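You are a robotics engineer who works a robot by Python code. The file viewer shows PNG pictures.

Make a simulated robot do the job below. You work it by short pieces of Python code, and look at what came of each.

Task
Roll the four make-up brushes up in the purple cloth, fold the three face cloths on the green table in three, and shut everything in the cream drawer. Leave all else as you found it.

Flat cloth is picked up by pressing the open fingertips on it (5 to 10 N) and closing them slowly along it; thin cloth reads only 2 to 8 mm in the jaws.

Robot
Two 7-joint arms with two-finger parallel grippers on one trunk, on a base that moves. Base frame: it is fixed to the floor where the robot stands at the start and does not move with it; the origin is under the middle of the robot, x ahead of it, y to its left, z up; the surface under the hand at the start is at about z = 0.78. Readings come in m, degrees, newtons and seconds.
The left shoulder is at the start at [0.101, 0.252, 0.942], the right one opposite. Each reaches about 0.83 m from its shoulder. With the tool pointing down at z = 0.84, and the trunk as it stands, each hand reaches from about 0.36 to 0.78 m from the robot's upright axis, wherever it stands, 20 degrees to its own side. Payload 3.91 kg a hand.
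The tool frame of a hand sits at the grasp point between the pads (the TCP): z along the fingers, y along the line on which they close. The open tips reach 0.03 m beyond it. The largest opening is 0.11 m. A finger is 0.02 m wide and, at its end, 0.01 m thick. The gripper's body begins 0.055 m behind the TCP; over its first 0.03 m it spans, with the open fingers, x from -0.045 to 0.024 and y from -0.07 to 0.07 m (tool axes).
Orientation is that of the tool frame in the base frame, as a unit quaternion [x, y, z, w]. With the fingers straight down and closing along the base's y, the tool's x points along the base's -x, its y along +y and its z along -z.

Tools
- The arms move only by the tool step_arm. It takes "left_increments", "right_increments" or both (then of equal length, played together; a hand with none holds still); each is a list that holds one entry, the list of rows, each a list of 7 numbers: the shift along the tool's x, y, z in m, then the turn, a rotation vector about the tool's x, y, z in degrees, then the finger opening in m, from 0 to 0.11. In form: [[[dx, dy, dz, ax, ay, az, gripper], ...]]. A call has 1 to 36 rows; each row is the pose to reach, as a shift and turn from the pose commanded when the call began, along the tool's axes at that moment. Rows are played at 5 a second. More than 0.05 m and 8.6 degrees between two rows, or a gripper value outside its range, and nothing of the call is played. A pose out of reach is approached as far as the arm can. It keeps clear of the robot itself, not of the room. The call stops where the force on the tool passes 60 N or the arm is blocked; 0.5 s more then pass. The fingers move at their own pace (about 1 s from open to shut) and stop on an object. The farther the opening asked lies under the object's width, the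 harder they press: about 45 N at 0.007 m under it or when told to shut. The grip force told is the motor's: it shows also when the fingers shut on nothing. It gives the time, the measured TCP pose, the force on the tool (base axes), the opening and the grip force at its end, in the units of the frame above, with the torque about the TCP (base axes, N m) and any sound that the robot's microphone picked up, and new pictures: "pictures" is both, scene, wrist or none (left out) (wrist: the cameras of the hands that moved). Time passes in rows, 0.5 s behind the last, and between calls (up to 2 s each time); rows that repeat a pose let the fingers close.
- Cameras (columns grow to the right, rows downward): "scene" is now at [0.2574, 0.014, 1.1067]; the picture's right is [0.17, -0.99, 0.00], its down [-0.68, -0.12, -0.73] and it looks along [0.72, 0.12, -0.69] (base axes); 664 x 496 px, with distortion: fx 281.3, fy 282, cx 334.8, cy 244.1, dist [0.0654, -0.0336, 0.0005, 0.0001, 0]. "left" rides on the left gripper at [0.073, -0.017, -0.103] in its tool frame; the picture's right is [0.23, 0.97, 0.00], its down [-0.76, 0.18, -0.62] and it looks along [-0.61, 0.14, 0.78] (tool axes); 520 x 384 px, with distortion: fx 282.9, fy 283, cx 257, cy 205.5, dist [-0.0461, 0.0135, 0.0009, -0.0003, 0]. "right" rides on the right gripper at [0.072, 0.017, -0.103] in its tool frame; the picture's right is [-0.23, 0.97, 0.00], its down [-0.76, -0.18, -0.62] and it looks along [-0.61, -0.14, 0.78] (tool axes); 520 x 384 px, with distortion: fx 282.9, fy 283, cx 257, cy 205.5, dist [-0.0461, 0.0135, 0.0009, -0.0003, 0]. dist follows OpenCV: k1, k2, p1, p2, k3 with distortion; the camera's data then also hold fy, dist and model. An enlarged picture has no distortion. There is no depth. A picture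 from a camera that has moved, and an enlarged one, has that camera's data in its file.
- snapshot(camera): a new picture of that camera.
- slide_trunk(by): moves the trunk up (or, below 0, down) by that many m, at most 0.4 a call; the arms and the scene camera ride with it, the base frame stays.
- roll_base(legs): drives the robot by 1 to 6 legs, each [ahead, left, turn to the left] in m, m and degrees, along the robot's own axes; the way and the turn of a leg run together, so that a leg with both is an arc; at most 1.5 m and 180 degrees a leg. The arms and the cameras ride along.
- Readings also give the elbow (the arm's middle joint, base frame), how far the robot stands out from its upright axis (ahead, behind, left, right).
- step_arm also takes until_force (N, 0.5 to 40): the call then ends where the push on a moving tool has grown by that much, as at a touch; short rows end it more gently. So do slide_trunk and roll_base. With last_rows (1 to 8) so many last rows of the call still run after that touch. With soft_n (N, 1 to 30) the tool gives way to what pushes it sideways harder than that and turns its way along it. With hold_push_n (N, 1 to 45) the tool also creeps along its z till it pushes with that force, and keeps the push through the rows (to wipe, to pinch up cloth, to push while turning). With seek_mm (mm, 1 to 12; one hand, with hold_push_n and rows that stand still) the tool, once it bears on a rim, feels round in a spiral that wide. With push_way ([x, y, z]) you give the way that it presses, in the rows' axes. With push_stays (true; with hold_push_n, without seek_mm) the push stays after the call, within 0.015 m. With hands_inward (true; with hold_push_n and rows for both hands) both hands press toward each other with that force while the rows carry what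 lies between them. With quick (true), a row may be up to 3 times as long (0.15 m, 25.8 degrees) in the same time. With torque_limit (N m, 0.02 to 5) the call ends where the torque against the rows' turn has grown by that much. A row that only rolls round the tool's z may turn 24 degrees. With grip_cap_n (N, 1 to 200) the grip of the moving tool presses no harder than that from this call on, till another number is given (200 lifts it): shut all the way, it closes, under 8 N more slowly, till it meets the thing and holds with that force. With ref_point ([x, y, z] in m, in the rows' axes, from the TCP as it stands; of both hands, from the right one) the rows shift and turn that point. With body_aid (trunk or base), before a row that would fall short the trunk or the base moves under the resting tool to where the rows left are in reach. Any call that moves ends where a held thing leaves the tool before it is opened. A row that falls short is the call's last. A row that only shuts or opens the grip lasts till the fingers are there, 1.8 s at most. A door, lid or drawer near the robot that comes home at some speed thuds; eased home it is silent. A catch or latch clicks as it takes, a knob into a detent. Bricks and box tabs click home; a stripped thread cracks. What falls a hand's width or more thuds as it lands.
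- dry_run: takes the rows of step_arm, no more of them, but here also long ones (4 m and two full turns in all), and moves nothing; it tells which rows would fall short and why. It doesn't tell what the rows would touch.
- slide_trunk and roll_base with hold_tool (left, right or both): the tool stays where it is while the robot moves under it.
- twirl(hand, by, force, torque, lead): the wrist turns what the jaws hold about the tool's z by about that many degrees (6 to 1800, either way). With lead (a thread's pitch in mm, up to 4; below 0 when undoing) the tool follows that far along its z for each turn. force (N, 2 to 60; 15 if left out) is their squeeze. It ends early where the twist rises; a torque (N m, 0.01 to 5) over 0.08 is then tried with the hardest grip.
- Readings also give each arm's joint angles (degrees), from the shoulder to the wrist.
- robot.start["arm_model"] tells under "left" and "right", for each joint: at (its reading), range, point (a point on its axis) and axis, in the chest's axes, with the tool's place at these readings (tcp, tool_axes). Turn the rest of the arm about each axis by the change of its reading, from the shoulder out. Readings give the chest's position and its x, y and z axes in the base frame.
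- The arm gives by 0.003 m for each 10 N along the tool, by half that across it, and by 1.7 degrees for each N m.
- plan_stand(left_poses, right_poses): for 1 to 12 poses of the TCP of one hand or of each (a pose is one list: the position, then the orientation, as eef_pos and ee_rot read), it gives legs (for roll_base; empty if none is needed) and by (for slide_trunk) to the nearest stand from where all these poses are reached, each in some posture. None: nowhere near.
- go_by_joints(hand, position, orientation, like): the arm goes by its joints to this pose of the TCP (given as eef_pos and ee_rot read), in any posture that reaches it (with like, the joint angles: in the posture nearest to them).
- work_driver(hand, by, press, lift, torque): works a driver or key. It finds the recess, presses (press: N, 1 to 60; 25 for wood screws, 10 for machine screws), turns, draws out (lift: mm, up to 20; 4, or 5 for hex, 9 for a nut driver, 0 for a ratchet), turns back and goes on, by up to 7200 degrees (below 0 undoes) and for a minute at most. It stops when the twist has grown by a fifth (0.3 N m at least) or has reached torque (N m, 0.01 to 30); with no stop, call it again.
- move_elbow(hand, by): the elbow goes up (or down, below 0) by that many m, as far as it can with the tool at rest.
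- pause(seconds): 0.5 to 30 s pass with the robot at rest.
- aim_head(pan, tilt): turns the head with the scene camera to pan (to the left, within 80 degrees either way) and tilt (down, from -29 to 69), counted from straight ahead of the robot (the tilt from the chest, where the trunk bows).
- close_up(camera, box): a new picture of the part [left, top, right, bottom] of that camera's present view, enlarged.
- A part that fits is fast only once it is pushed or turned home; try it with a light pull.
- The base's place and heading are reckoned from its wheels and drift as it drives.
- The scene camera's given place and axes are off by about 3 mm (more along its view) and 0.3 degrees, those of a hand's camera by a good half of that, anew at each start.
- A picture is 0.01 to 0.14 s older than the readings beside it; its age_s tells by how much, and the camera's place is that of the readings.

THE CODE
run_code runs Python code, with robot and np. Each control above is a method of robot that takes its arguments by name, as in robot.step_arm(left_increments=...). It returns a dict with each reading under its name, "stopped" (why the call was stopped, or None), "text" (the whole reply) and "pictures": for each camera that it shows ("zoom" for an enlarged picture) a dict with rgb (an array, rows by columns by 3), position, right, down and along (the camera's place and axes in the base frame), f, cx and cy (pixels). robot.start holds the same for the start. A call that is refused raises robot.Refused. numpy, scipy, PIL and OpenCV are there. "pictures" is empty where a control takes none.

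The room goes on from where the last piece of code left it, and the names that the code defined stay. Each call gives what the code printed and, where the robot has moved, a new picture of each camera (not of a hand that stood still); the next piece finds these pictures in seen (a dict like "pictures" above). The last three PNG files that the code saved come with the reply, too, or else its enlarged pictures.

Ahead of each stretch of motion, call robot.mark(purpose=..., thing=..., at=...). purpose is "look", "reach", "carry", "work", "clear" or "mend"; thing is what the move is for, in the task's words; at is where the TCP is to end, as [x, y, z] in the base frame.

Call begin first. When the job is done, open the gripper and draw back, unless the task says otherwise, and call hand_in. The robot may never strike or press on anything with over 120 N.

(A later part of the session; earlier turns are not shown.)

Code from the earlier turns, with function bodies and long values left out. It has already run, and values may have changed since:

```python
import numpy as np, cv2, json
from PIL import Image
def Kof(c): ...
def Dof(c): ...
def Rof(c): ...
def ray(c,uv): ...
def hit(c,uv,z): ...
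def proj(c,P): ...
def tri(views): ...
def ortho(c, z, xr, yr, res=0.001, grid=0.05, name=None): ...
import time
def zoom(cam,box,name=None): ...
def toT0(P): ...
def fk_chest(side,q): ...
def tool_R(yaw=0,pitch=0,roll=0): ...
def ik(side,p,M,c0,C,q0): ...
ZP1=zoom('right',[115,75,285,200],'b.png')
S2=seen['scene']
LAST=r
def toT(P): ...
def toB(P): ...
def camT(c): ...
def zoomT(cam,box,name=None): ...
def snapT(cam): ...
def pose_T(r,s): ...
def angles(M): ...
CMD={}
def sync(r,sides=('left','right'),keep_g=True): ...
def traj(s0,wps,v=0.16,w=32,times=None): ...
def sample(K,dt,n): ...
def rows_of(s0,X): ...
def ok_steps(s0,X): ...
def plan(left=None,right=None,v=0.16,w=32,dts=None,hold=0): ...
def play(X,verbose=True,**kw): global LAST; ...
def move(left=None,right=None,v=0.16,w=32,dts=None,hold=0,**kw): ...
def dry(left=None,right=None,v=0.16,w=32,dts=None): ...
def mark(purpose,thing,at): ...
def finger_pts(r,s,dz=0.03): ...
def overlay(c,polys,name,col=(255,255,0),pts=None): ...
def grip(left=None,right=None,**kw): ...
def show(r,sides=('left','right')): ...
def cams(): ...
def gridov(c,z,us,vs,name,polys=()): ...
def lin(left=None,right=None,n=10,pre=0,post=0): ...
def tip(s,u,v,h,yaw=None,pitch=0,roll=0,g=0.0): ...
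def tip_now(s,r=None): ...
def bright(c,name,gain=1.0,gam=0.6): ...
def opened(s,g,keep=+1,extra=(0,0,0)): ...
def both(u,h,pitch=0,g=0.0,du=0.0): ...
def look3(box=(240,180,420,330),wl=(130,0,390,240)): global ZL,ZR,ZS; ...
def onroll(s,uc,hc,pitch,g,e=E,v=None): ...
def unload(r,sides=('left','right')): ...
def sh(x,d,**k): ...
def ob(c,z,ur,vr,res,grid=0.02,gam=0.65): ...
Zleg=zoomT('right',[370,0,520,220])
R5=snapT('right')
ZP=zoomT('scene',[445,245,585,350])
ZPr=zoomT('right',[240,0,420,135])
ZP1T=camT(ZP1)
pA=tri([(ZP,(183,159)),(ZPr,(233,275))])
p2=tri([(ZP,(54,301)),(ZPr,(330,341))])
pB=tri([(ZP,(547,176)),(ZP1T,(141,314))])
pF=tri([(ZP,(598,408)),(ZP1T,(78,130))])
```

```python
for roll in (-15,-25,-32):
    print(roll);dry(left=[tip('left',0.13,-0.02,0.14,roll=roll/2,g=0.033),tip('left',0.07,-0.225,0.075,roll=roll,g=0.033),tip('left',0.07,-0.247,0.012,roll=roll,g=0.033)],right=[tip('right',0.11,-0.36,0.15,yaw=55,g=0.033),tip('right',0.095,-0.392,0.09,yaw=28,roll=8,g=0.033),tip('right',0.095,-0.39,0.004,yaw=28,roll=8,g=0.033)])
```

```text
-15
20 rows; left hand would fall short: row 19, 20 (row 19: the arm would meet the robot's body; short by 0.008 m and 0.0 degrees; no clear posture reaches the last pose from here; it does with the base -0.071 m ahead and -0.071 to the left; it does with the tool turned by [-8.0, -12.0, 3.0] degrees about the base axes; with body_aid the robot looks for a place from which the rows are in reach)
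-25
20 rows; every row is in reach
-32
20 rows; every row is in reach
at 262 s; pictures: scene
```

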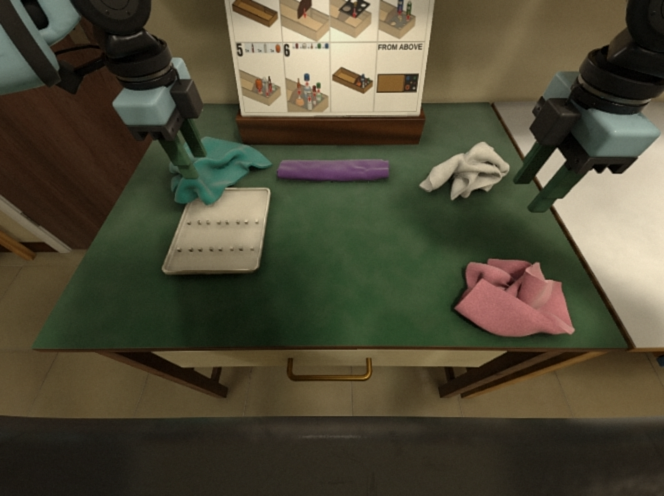

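```python
Lw=[tip('left',0.13,-0.02,0.135,roll=-13,g=0.034),tip('left',0.07,-0.222,0.078,roll=-26,g=0.034)]
Rw=[tip('right',0.115,-0.36,0.15,yaw=58,g=0.034),tip('right',0.096,-0.391,0.085,yaw=28,g=0.034)]
mark('reach','pink face cloth',Lw[-1])
r=move(left=Lw,right=Rw,dts=[1.5,1.5],grip_cap_n=30)
ZL=zoomT('left',[120,40,400,250]);ZR=zoomT('right',[120,40,400,250]);ZS=zoomT('scene',[430,220,600,350])
bright(ZL,'a.png',1,0.8);bright(ZR,'b.png',1,0.8);bright(ZS,'c.png',1,0.8)
```

```text
left p [ 0.0698 -0.2096  0.8853] ang [-89.9   0.  -25.8] F [-0.3  0.1  0. ] gap 0.0348 gf 0.1 q [124  -6 -98  89  90 -56   7]
right p [ 0.0963 -0.3913  0.9002] ang [28.3 -0.3  0.2] F [-0.2  0.2 -0.5] gap 0.0351 gf 0.1 q [117  76 -85 118  90 -92  14]
  t 265.2 stopped:  []
at 265 s; pictures: scene, right, left, a.png, b.png, c.png
```

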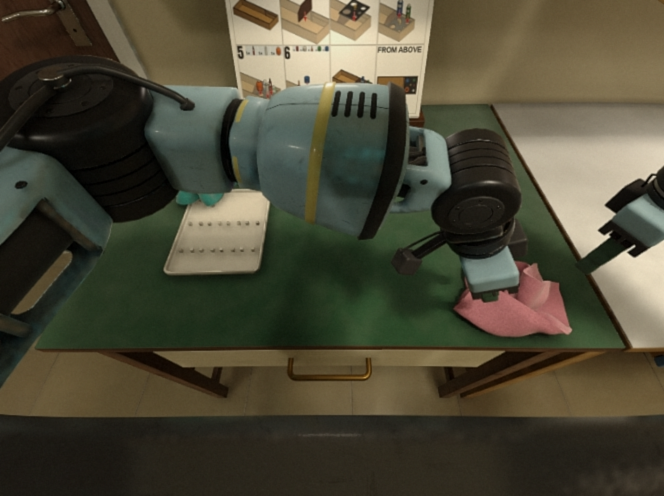

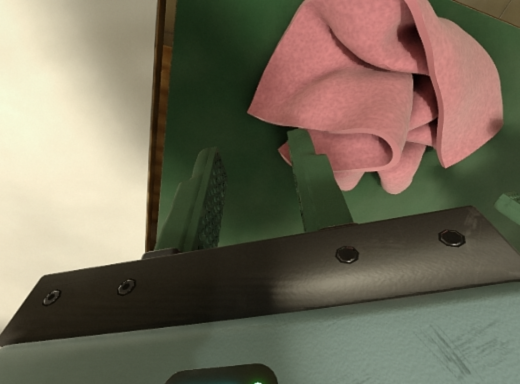

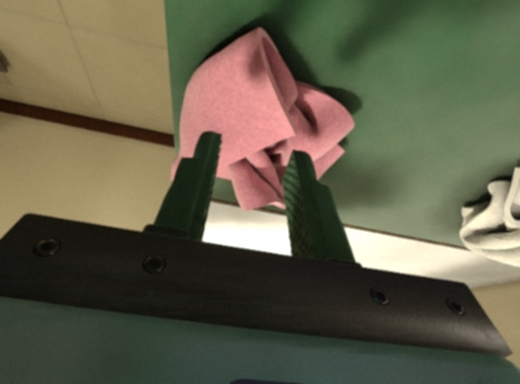

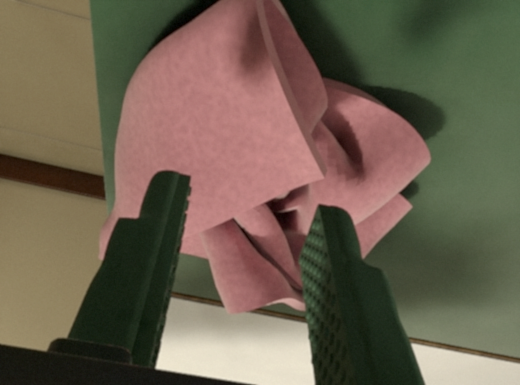

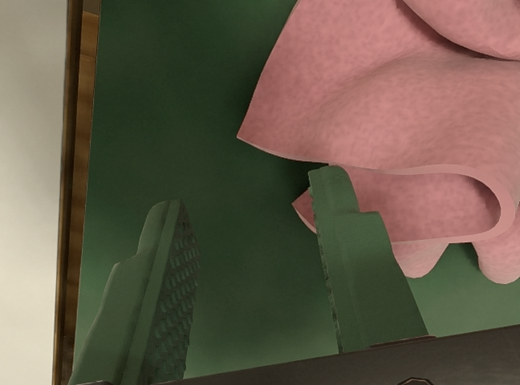

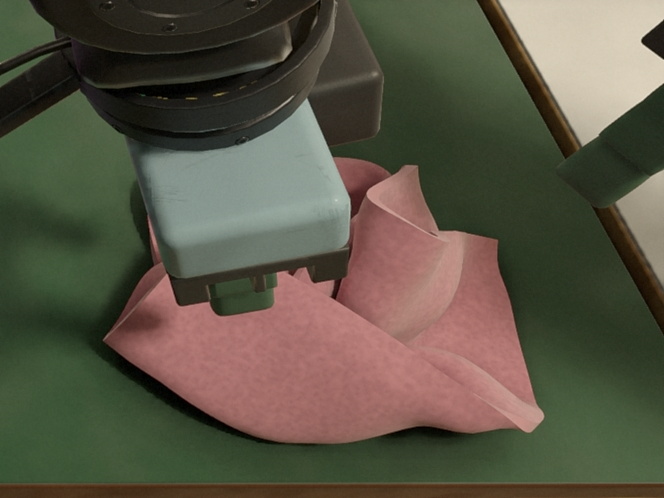

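```python
c=cams()
print('A',tri([(ZL,(324,177)),(c['right'],(444,167))]),tri([(ZL,(324,177)),(ZPr,(233,275))]))
print('B',tri([(ZR,(237,135)),(ZS,(497,240))]),hit(ZR,(237,135),0.7875), hit(ZR,(297,0),0.79),hit(ZR,(300,159),0.795))
print('F',tri([(c['left'],(172,172)),(ZS,(538,422))]))
Image.fromarray(ob(ZR,0.788,(0.04,0.16),(-0.44,-0.30),0.00025,grid=0.01)).save('a.png')
```

```text
A (array([ 0.0947, -0.2432,  0.8176]), array([0.002, 0.002])) (array([ 0.095 , -0.2469,  0.8158]), array([0.0026, 0.0026]))
B (array([ 0.1041, -0.3976,  0.7892]), array([0.0029, 0.0029])) [ 0.1016 -0.398   0.7875] [ 0.0471 -0.389   0.79  ] [ 0.102  -0.3701  0.795 ]
F (array([ 0.0096, -0.3544,  0.8078]), array([0.0079, 0.0079]))
at 265 s; pictures: a.png
```

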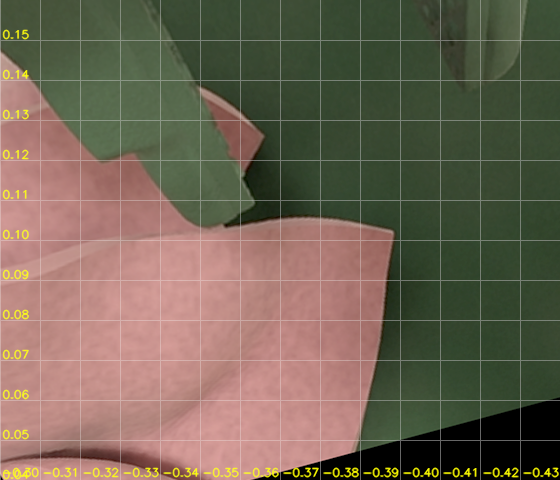

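```python
mark('reach','pink face cloth',tip('left',0.072,-0.25,0.015,roll=-26))
r=move(left=[tip('left',0.072,-0.2365,0.045,roll=-26,g=0.033)],right=[tip('right',0.090,-0.385,0.014,yaw=28,g=0.033)],dts=[1.1])
r=move(left=[tip('left',0.072,-0.2545,0.008,roll=-26,g=0.033)],dts=[1.6],until_force=4)
r=move(right=[tip('right',0.090,-0.385,-0.001,yaw=28,g=0.033)],dts=[0.8],until_force=4)
print(tip_now('left'),tip_now('right'))
ZL=zoomT('left',[120,40,400,250]);ZR=zoomT('right',[120,40,400,250]);ZS=zoomT('scene',[430,220,600,350])
bright(ZL,'a.png',1,0.8);bright(ZR,'b.png',1,0.8);bright(ZS,'c.png',1,0.8)
```

```text
left p [ 0.0716 -0.2238  0.8528] ang [-89.9  -0.  -25.9] F [-0.4  0.2  0. ] gap 0.0319 gf 0.1 q [ 121   -9 -100   85   88  -54    6]
right p [ 0.0905 -0.3851  0.8292] ang [28.2  0.3  0.3] F [-0.   0.3  0.1] gap 0.0321 gf 0.0 q [109  76 -88 119  83 -82  15]
  t 267.0 stopped:  []
left p [ 0.0717 -0.2406  0.8206] ang [-89.9  -0.  -25.9] F [-0.1  0.5  3.1] gap 0.0319 gf 0.1 q [ 117  -13 -102   80   86  -53    4]
  t 269.5 stopped: stopped in row 8 (left hand): the force on the tool changed by as much as was asked; the commanded pose now li []
right p [ 0.0901 -0.3846  0.817 ] ang [28.3  0.2  0.4] F [-0.1  0.   1.6] gap 0.0321 gf 0.0 q [107  76 -89 118  82 -81  15]
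  t 271.1 stopped: stopped in row 4 (right hand): the force on the tool changed by as much as was asked; the commanded pose now l []
[ 0.0712 -0.2537  0.0134] [ 0.0902 -0.3844  0.0015]
at 271 s; pictures: scene, right, left, a.png, b.png, c.png
```

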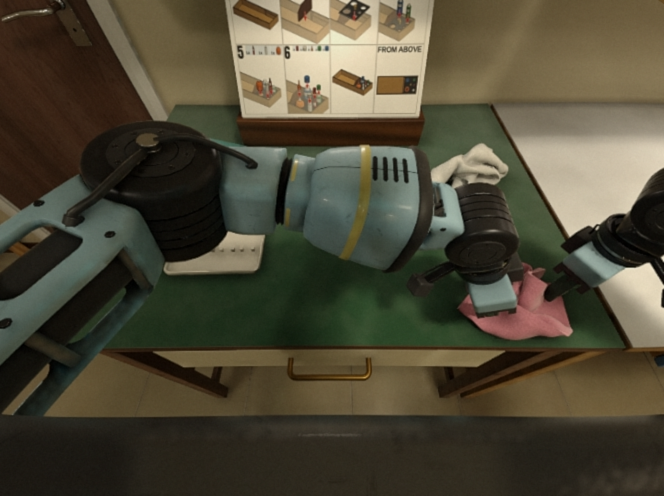

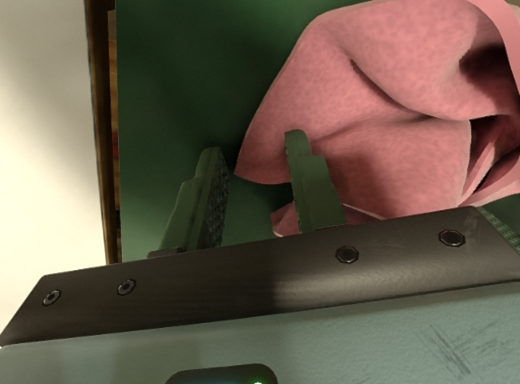

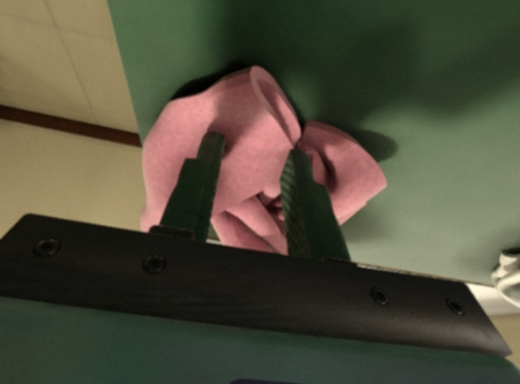

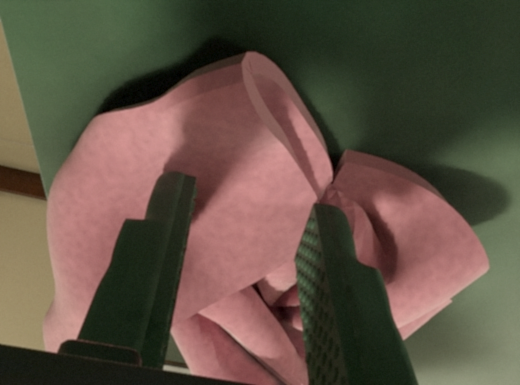

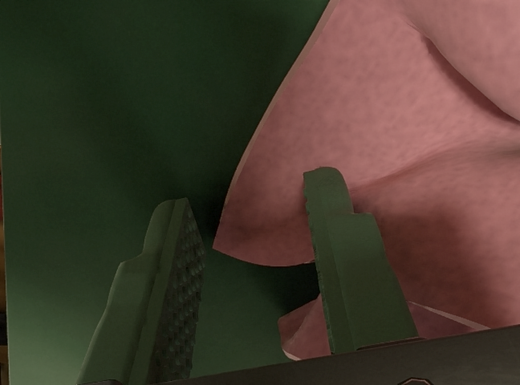

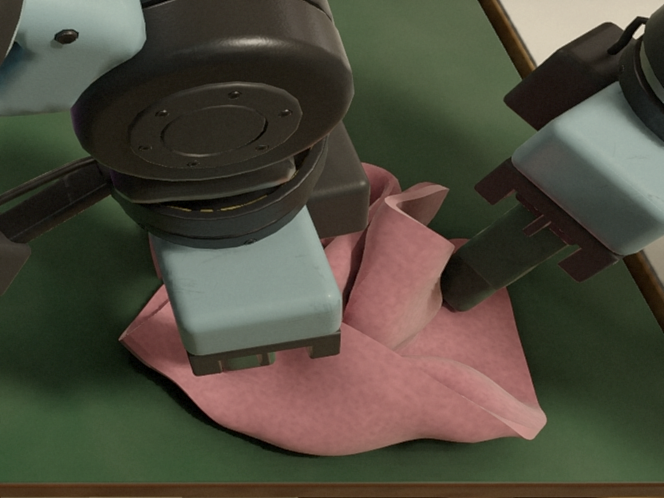

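```python
unload(LAST)
a=CMD['left'].copy();a[6]=0;b=CMD['right'].copy();b[6]=0
mark('work','pink face cloth',a)
r=play(lin(left=a,right=b,n=8,pre=3,post=2),hold_push_n=6);unload(r)
ZL=zoomT('left',[150,70,370,235]);ZR=zoomT('right',[150,70,370,235]);ZS=zoomT('scene',[430,220,600,350])
bright(ZL,'a.png',1,0.8);bright(ZR,'b.png',1,0.8);bright(ZS,'c.png',1,0.8)
```

```text
left p [ 0.0713 -0.2427  0.8173] ang [-89.8  -0.2 -26. ] F [-1.5  2.2  4.9] gap 0.0048 gf 26.9 q [ 116  -13 -102   79   86  -53    4]
right p [ 0.0897 -0.3836  0.8163] ang [28.4  0.2  0.3] F [-2.6  1.   6.5] gap 0.0034 gf 25.3 q [107  75 -88 118  81 -81  15]
  t 274.6 stopped:  []
at 275 s; pictures: scene, right, left, a.png, b.png, c.png
```

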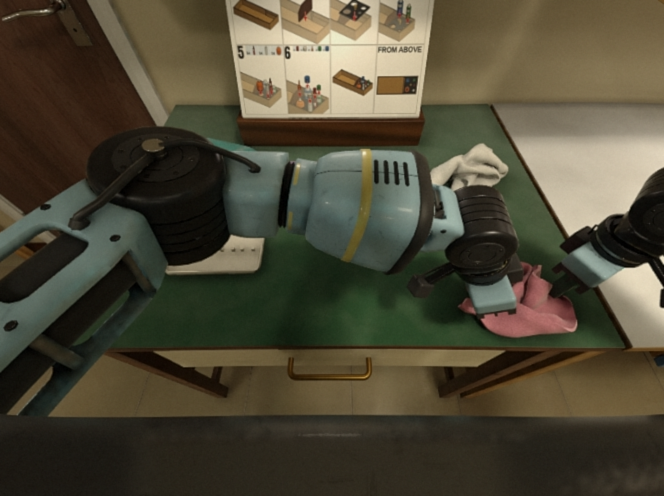

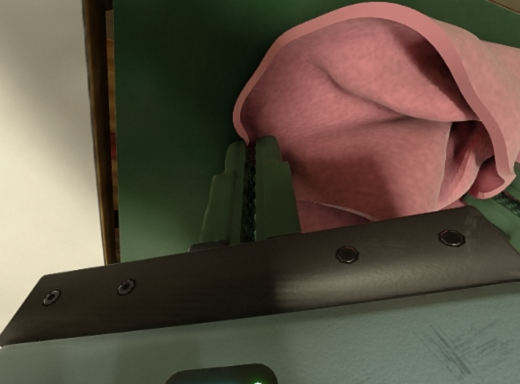

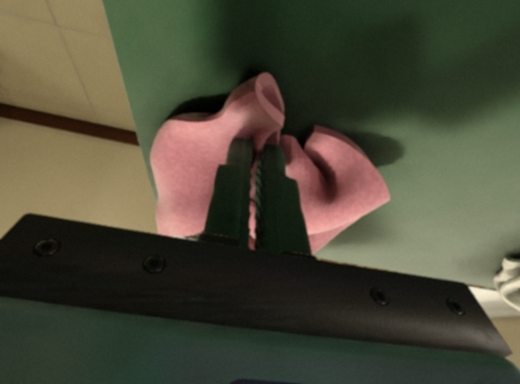

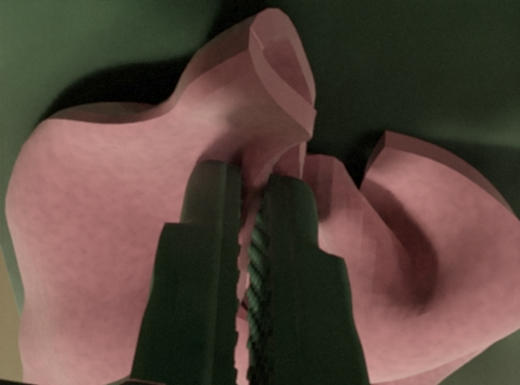

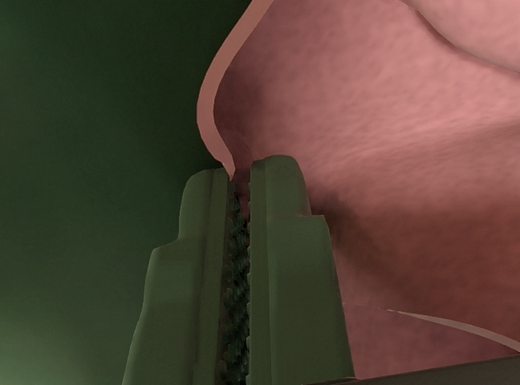

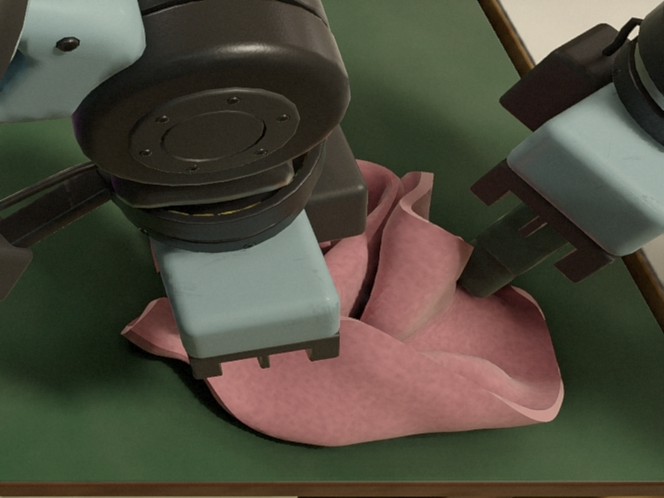

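```python
mark('work','pink face cloth',tip('left',0.085,-0.21,0.09,roll=-24))
r=move(left=[tip('left',0.075,-0.238,0.05,roll=-26),tip('left',0.085,-0.21,0.09,roll=-24)],right=[tip('right',0.092,-0.385,0.045,yaw=20),tip('right',0.095,-0.388,0.09,yaw=-8)],dts=[0.7,0.8])
r=robot.roll_base(legs=[[0.02,-0.27,0]],hold_tool='both');LAST=r;show(r);print(r['robot x, y, heading'],toT(np.r_[r['robot x, y, heading'][:2],0]))
```

```text
left p [ 0.0849 -0.198   0.8985] ang [-89.8   0.1 -23.9] F [ 0.1 -0.  -0.2] gap 0.0046 gf 26.3 q [125  -5 -96  88  93 -60   3]
right p [ 0.0948 -0.3899  0.9064] ang [-7.8  0.4  0.3] F [-0.   0.3 -0.3] gap 0.0032 gf 25.5 q [115  76 -81 119  90 -93  50]
  t 276.9 stopped:  []
left p [ 0.0855 -0.2061  0.8979] ang [-90.   -0.4 -23.8] F [-0.3  0.1 -0.1] gap 0.0046 gf 26.0 q [126  43 -98 127  93 -60  -6]
right p [ 0.0946 -0.3973  0.9055] ang [-7.8  0.5  0.3] F [-0.2  0.2 -0.3] gap 0.0032 gf 25.2 q [117  35 -84 123  89 -95  95]
  t 283.4 stopped:  []
[0.2511, -0.2705, 10.4] [-0.3124 -0.2854  0.    ]
at 284 s; pictures: scene, right, left
```

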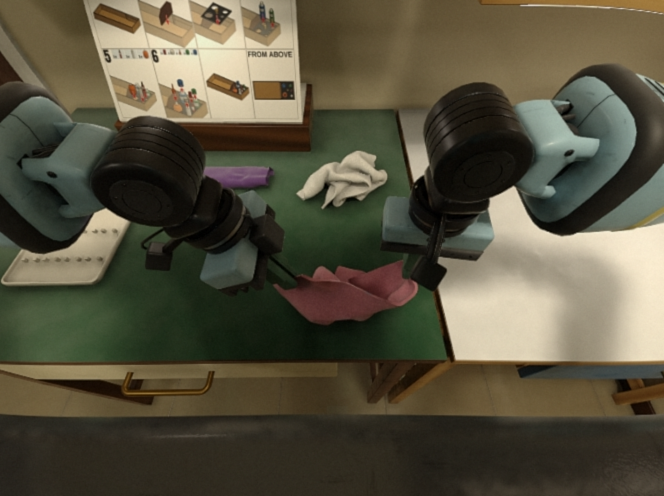

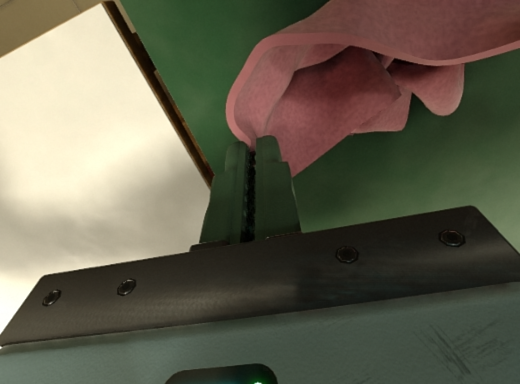

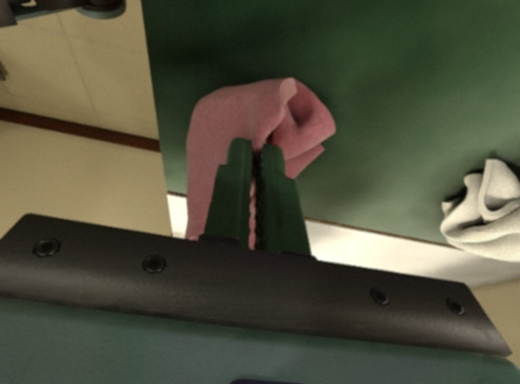

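```python
sync(LAST)
Sn=snapT('scene')
a=ob(camT(S2),0.78,(-0.06,0.14),(-0.52,0.0),0.0005);b=ob(Sn,0.78,(-0.06,0.14),(-0.52,0.0),0.0005)
Image.fromarray(np.vstack([a,b])).save('a.png')
a=ob(camT(S2),0.78,(-0.06,0.56),(-0.3,0.35),0.001,0.05);b=ob(Sn,0.78,(-0.06,0.56),(-0.3,0.35),0.001,0.05)
Image.fromarray(np.hstack([a,b])).save('b.png')
```

```text
at 284 s; pictures: a.png, b.png
```

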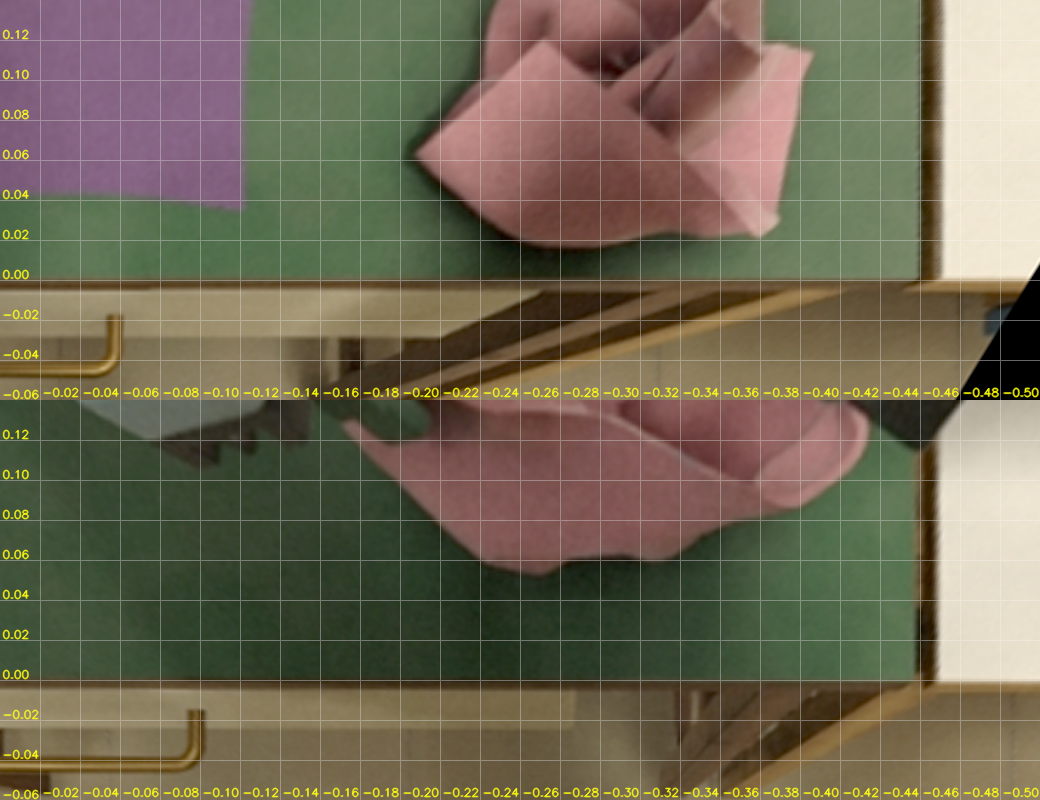

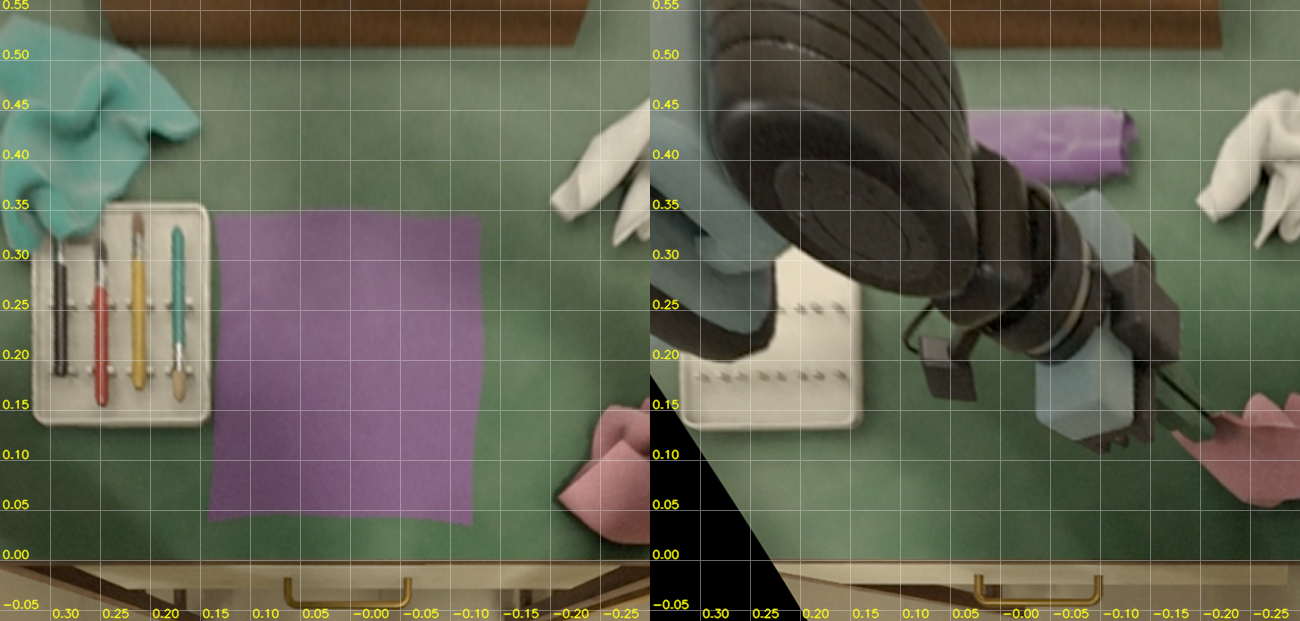

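```python
Lw=[tip('left',0.12,-0.195,0.19,roll=-27),tip('left',0.15,-0.185,0.30,roll=-30)]
Rw=[tip('right',0.12,-0.392,0.19,yaw=-50,roll=15),tip('right',0.15,-0.388,0.30,yaw=-90,roll=30)]
rr=dry(left=Lw,right=Rw)
if 'every row' in rr['text']:
    mark('work','pink face cloth',Lw[-1])
    r=move(left=Lw,right=Rw,dts=[1.3,1.4])
    ZS=zoomT('scene',[180,60,490,292]);bright(ZS,'c.png',1,0.8)
```

```text
16 rows; every row is in reach
left p [ 0.1502 -0.1701  1.1068] ang [-89.8   0.  -30. ] F [ 0.1 -0.1 -0.2] gap 0.0046 gf 26.3 q [140  44 -82 106 122 -79 -23]
right p [ 0.1499 -0.4034  1.1118] ang [-90.    0.2  30.2] F [-0.1  0.  -0.4] gap 0.0032 gf 25.0 q [128  42 -65 105 115 -89 160]
  t 287.0 stopped:  []
at 288 s; pictures: scene, right, left, c.png
```

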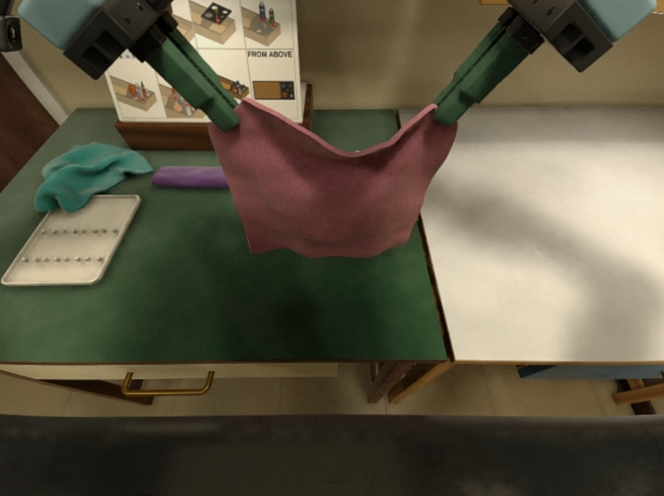

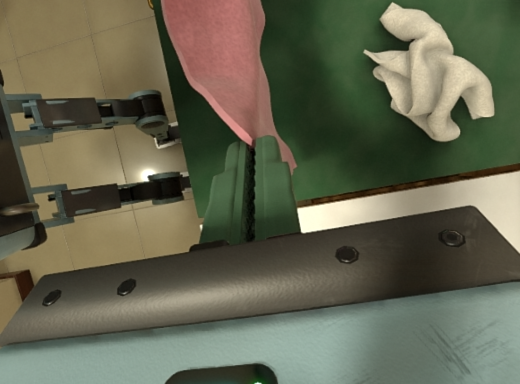

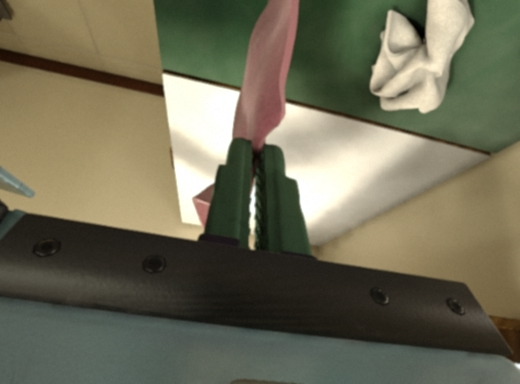

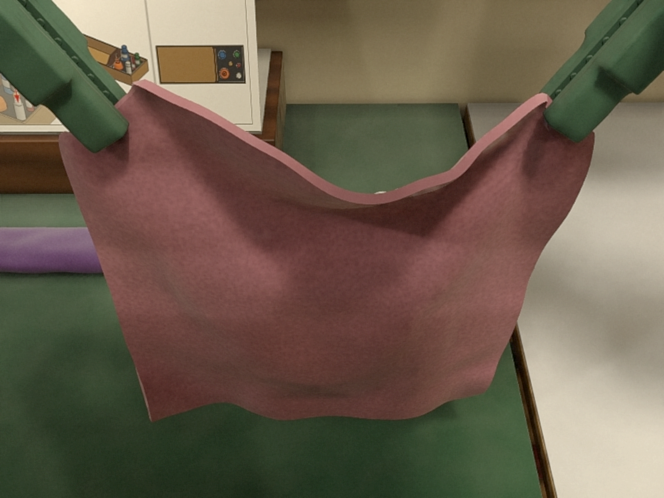

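```python
def hitu(c,uv,u):
    d=ray(c,uv)[0];o=c['position'];return o+d*(u-o[0])/d[0]
for n,p in [('BL',(150,420)),('Bmid',(320,420)),('BR',(488,390)),('TL',(140,82)),('TR',(548,96)),('sag',(365,200)),('left side',(62,140)),('right side',(593,140)),('l mid',(103,270)),('r mid',(530,280))]:
    print(n,hitu(ZS,p,0.15).round(3),hitu(ZS,p,0.135).round(3))
print(tip_now('left'),tip_now('right'))
bright(snapT('right'),'a.png',1,0.7)
ZW2=zoomT('right',[340,0,520,150]);bright(ZW2,'b.png',1,0.9)
ZW3=zoomT('left',[350,0,500,125]);bright(ZW3,'c.png',1,0.9)
```

```text
BL [ 0.15  -0.143  0.839] [ 0.135 -0.151  0.863]
Bmid [ 0.15  -0.275  0.839] [ 0.135 -0.276  0.862]
BR [ 0.15  -0.398  0.878] [ 0.135 -0.392  0.9  ]
TL [ 0.15  -0.203  1.105] [ 0.135 -0.208  1.113]
TR [ 0.15  -0.378  1.099] [ 0.135 -0.373  1.107]
sag [ 0.15  -0.301  1.045] [ 0.135 -0.3    1.056]
left side [ 0.15  -0.16   1.079] [ 0.135 -0.167  1.088]
right side [ 0.15  -0.405  1.078] [ 0.135 -0.398  1.088]
l mid [ 0.15  -0.154  0.998] [ 0.135 -0.162  1.012]
r mid [ 0.15  -0.4    0.989] [ 0.135 -0.393  1.004]
[ 0.1502 -0.1851  0.2998] [ 0.15   -0.3883  0.3004]
at 290 s; pictures: a.png, b.png, c.png
```

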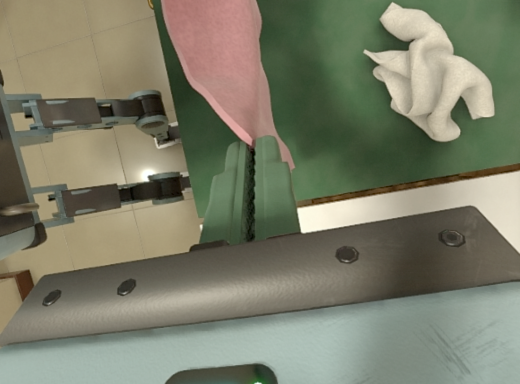

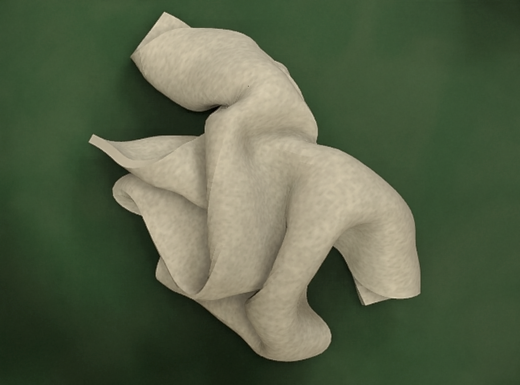

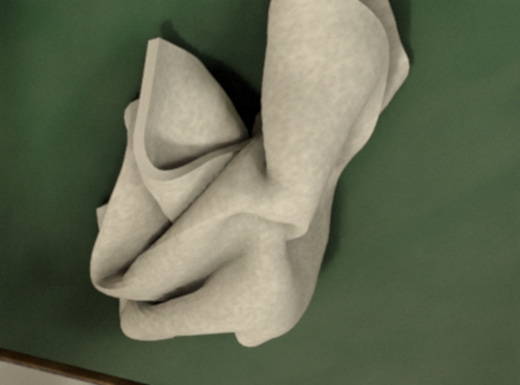

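```python
VC=-0.286;HALF=0.111
def pair(u,h,pitch=0,roll=30,yl=-90,yr=-90,half=None,g=0.0,dh=0.0):
    hf=HALF if half is None else half
    return tip('left',u,VC+hf,h+dh,yaw=yl,pitch=pitch,roll=-roll,g=g),tip('right',u,VC-hf,h-dh,yaw=yr,pitch=pitch,roll=roll,g=g)
def go(ps,dts=None,**kw):
    return move(left=[p[0] for p in ps],right=[p[1] for p in ps],dts=dts,**kw)
def dr(ps): return dry(left=[p[0] for p in ps],right=[p[1] for p in ps])
dr([pair(0.06,0.275,-8,yr=-82),pair(0.06,0.24,-8,yr=-82),pair(0.115,0.232,-8,yr=-84),pair(0.18,0.172,-8,yr=-86),pair(0.09,0.092,-8,yr=-80),pair(0.15,0.022,-20,25,yl=-70,yr=-90)]);
```

```text
19 rows; every row is in reach
at 290 s; pictures: scene
```

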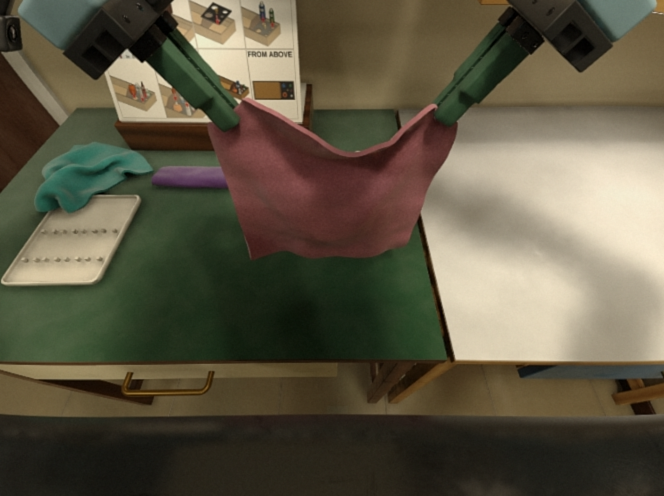

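```python
mark('work','pink face cloth',pair(0.06,0.265)[0])
r=go([pair(0.06,0.268,-8,yr=-84)],dts=[1.5])
ZS=zoomT('scene',[150,100,520,380]);bright(ZS,'c.png',1,0.8)
```

```text
left p [ 0.0638 -0.1607  1.0748] ang [-89.8  -7.9 -30.2] F [ 0.  -0.8 -0.1] gap 0.0046 gf 25.8 q [138  52 -81 122 128 -76 -18]
right p [ 0.0637 -0.4121  1.0791] ang [-84.2  -7.9  29.9] F [ 0.1  1.1 -0.2] gap 0.0032 gf 25.4 q [124  49 -64 121 123 -86 161]
  t 291.7 stopped:  []
at 293 s; pictures: scene, right, left, c.png
```

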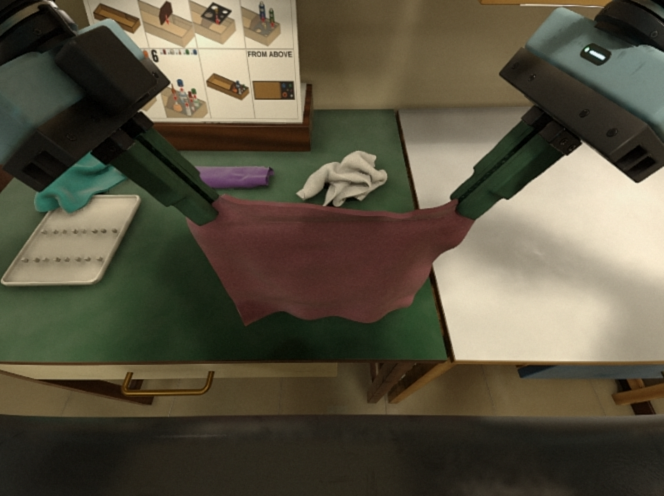

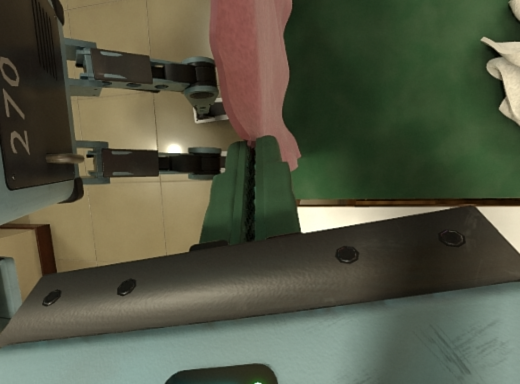

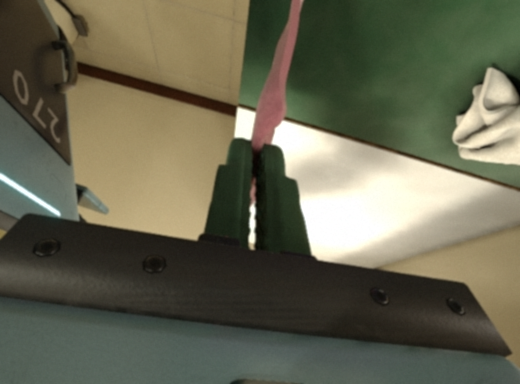

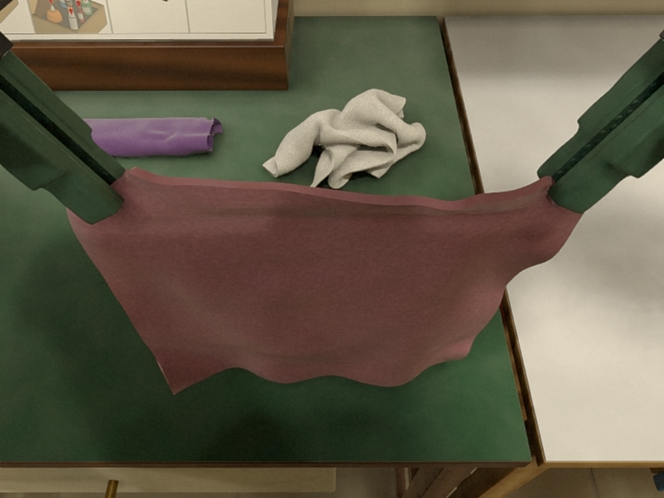

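```python
HALF=0.110
ps=[pair(0.066,0.243,-8,yr=-84),pair(0.118,0.232,-8,yr=-85),pair(0.178,0.175,-8,yr=-87)]
mark('work','pink face cloth',ps[-1][0])
r=go(ps,dts=[0.7,0.8,1.2])
ZS=zoomT('scene',[190,150,480,368]);bright(ZS,'c.png',1,0.8)
Image.fromarray(ob(ZS,0.783,(0.02,0.26),(-0.46,-0.11),0.0005)).save('a.png')
```

```text
left p [ 0.1823 -0.1607  0.9813] ang [-89.9  -7.9 -30. ] F [ 0.2 -0.1 -0.1] gap 0.0046 gf 26.4 q [128  44 -88 102 119 -74 -36]
right p [ 0.182  -0.4109  0.9863] ang [-86.7  -7.8  30.1] F [0.2 0.5 0. ] gap 0.0032 gf 25.1 q [116  42 -71 101 112 -84 144]
  t 296.2 stopped:  []
at 297 s; pictures: scene, right, left, c.png, a.png
```

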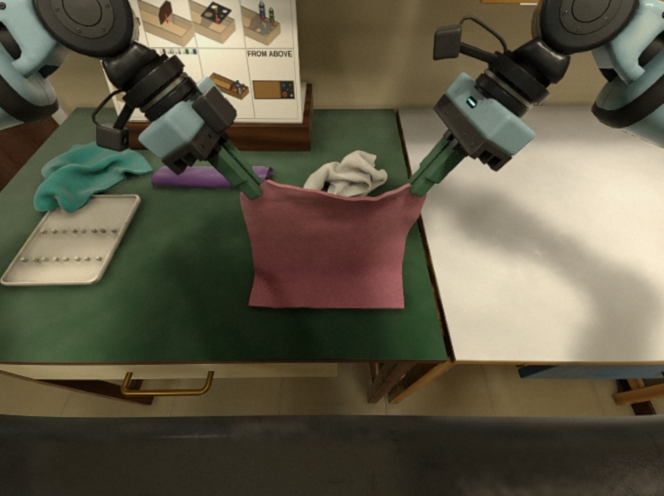

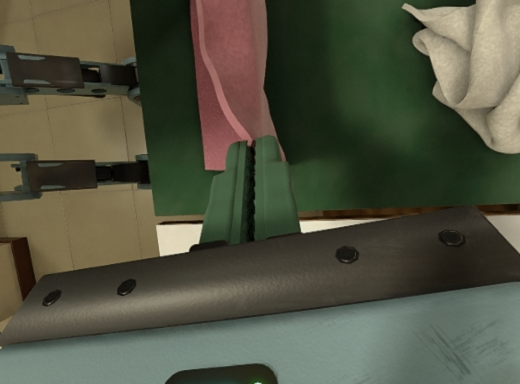

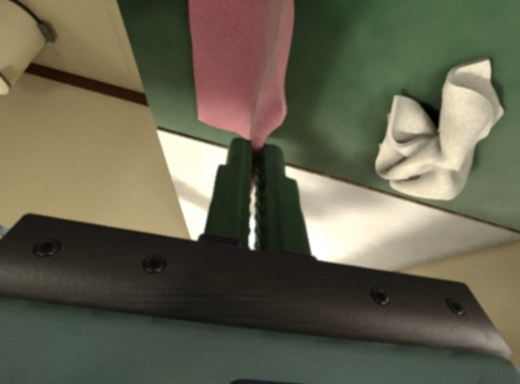

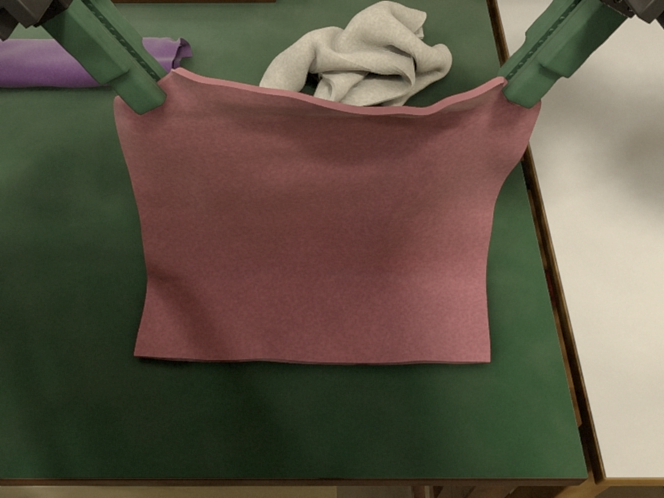

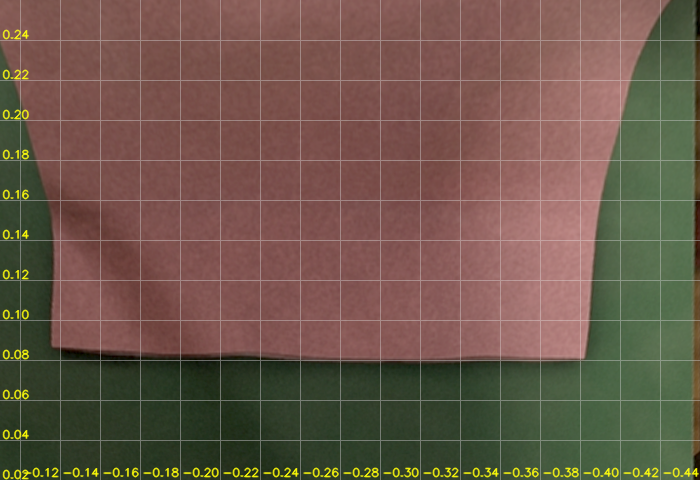

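```python
from scipy.optimize import minimize
def relax(th,ds,x0,hand,Lg,floor,t=0.004,nfix=0,thfix=None):
    n=len(th)
    def pos(a): return x0[0]+np.r_[0,np.cumsum(np.cos(a))*ds],x0[1]+np.r_[0,np.cumsum(np.sin(a))*ds]
    I,J=np.triu_indices(n+1,6)
    def E(a):
        x,z=pos(a);d=np.diff(a)
        e=0.5*Lg**3*np.sum(d*d)/ds+np.sum(z)*ds
        gz=np.full(n+1,ds);gx=np.zeros(n+1)
        pen=np.maximum(t/2-z,0);k=60.
        e+=0.5*k*np.sum(pen**2);gz-=k*pen
        dx=x[I]-x[J];dz=z[I]-z[J];rr=np.sqrt((dx*0.5)**2+dz*dz)+1e-9;p=np.maximum(t*1.15-rr,0);m=p>0
        if m.any():
            kk=30.;e+=0.5*kk*np.sum(p[m]**2);fx=-kk*p[m]*0.25*dx[m]/rr[m];fz=-kk*p[m]*dz[m]/rr[m]
            np.add.at(gx,I[m],fx);np.add.at(gx,J[m],-fx);np.add.at(gz,I[m],fz);np.add.at(gz,J[m],-fz)
        kh=600.;ex=x[-1]-hand[0];ez=z[-1]-hand[1];e+=0.5*kh*(ex*ex+ez*ez);gx[-1]+=kh*ex;gz[-1]+=kh*ez
        if anchors is not None:
            w=anchors[0];da=x-anchors[1];e+=0.5*np.sum(w*da*da);gx+=w*da
        Gx=np.cumsum(gx[::-1])[::-1][1:];Gz=np.cumsum(gz[::-1])[::-1][1:]
        g=ds*(-np.sin(a)*Gx+np.cos(a)*Gz);gb=np.zeros(n);gb[1:]+=Lg**3*d/ds;gb[:-1]-=Lg**3*d/ds
        return e*1e4,(g+gb)*1e4
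    s=minimize(E,th,jac=True,method='L-BFGS-B',options=dict(maxiter=600,maxcor=30))
    return s.x,np.array(pos(s.x))
anchors=None
def simlay(path,Lf,u0,Lg,th=None,n=60,t=0.004):
    ds=Lf/n
    if th is None:
        s=(np.arange(n)+.5)*ds;th=np.clip((s-0.05)/0.06,0,1)*1.4
    out=[]
    for a,b in zip([path[0]]+path[:-1],path):
        m=max(1,int(np.hypot(a[0]-b[0],a[1]-b[1])/0.006))
        for i in range(m):
            hnd=np.array(a)+(np.array(b)-np.array(a))*(i+1)/m
            th,P=relax(th,ds,(u0,t/2),hnd,Lg,0,t)
        out.append(P)
    return out
def drawsim(sets,name):
    im=np.full((420,420*len(sets),3),255,np.uint8)
    for k,out in enumerate(sets):
        for g in np.arange(0,0.28,0.02):
            cv2.line(im,(int(k*420+g*1500),0),(int(k*420+g*1500),420),(225,225,225),1);cv2.line(im,(k*420,int(400-g*1500)),(k*420+420,int(400-g*1500)),(225,225,225),1)
        for j,P in enumerate(out):
            cv2.polylines(im,[np.c_[k*420+P[0]*1500,400-P[1]*1500].astype(np.int32)],False,[(200,0,0),(0,140,0),(0,0,220),(180,120,0),(0,0,0),(160,0,160)][j%6],2,cv2.LINE_AA)
    Image.fromarray(im).save(name)
t0=time.time()
path=[(0.178,0.175),(0.175,0.15),(0.125,0.125),(0.068,0.085),(0.075,0.062),(0.14,0.022)]
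sets=[simlay(path,0.247,0.076,Lg) for Lg in (0.012,0.018,0.025)]
drawsim(sets,'a.png');print(time.time()-t0)
```

```text
1.387134313583374
at 297 s; pictures: a.png
```

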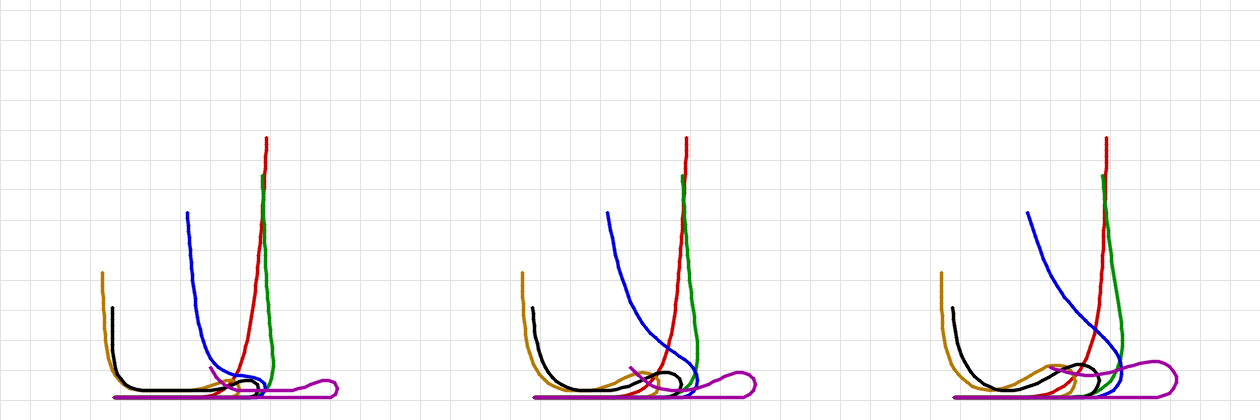

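```python
print(CMD, VC, HALF)
look3()
```

```text
{'left': array([  0.1822,  -0.1611,   0.9817, -90.    ,  -8.    , -30.    ,   0.    ]), 'right': array([  0.1822,  -0.4109,   0.9862, -87.    ,  -8.    ,  30.    ,   0.    ])} -0.286 0.11
at 297 s; pictures: a.png, b.png, c.png
```

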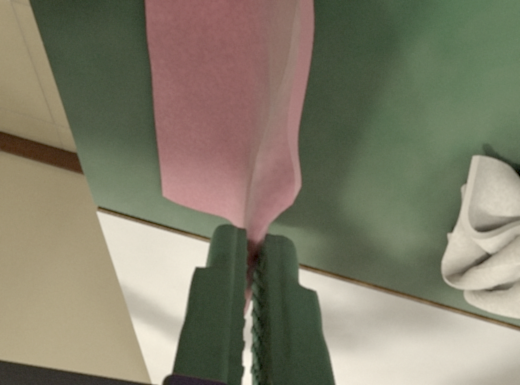

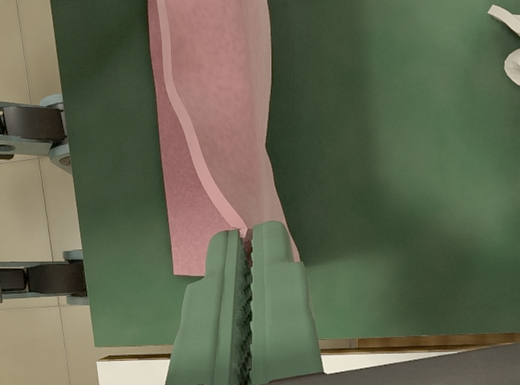

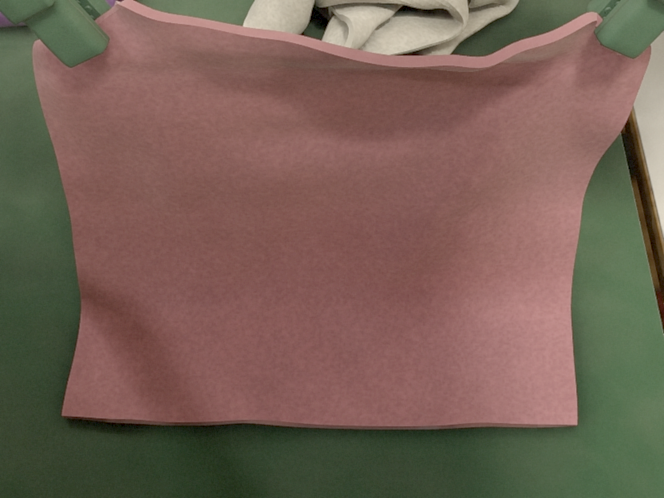

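```python
VC=-0.281
P=[pair(0.175,0.15,-5,yr=-87),pair(0.125,0.125,10,yr=-84),pair(0.072,0.088,18,yr=-80)]
print(dr(P))
```

```text
8 rows; left hand would fall short: row 8 (row 8: joint 4 at its end (1 is at the shoulder); short by 0.01 m and 1.0 degrees; the last pose is in reach with the trunk moved by 0.05 m; with body_aid the robot looks for a place from which the rows are in reach)
right hand would fall short: row 8 (row 8: joint 4, 7 at its end (1 is at the shoulder); short by 0.007 m and 1.0 degrees; the last pose is in reach with the trunk moved by 0.05 m; with body_aid the robot looks for a place from which the rows are in reach)
{'stopped': None, 'text': 'left hand would fall short: row 8 (row 8: joint 4 at its end (1 is at the shoulder); short by 0.01 m and 1.0 degrees; the last pose is in reach with the trunk moved by 0.05 m; with body_aid the robot looks for a place from which the rows are in reach)\nright hand would fall short: row 8 (row 8: joint 4, 7 at its end (1 is at the shoulder); short by 0.007 m and 1.0 degrees; the last pose is in reach with the trunk moved by 0.05 m; with body_aid the robot looks for a place from which the rows are in reach)', 'left hand would fall short': 'row 8 (row 8: joint 4 at its end (1 is at the shoulder); short by 0.01 m and 1.0 degrees; the last pose is in reach with the trunk moved by 0.05 m; with body_aid the robot looks for a place from which the rows are in reach)', 'right hand would fall short': 'row 8 (row 8: joint 4, 7 at its end (1 is at the shoulder); short by 0.007 m and 1.0 degrees; the last pose is in reach with the trunk moved by 0.05 m; with body_aid the robot looks for a place from which the rows are in reach)', 'pictures': {}}
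at 297 s; pictures: scene
```

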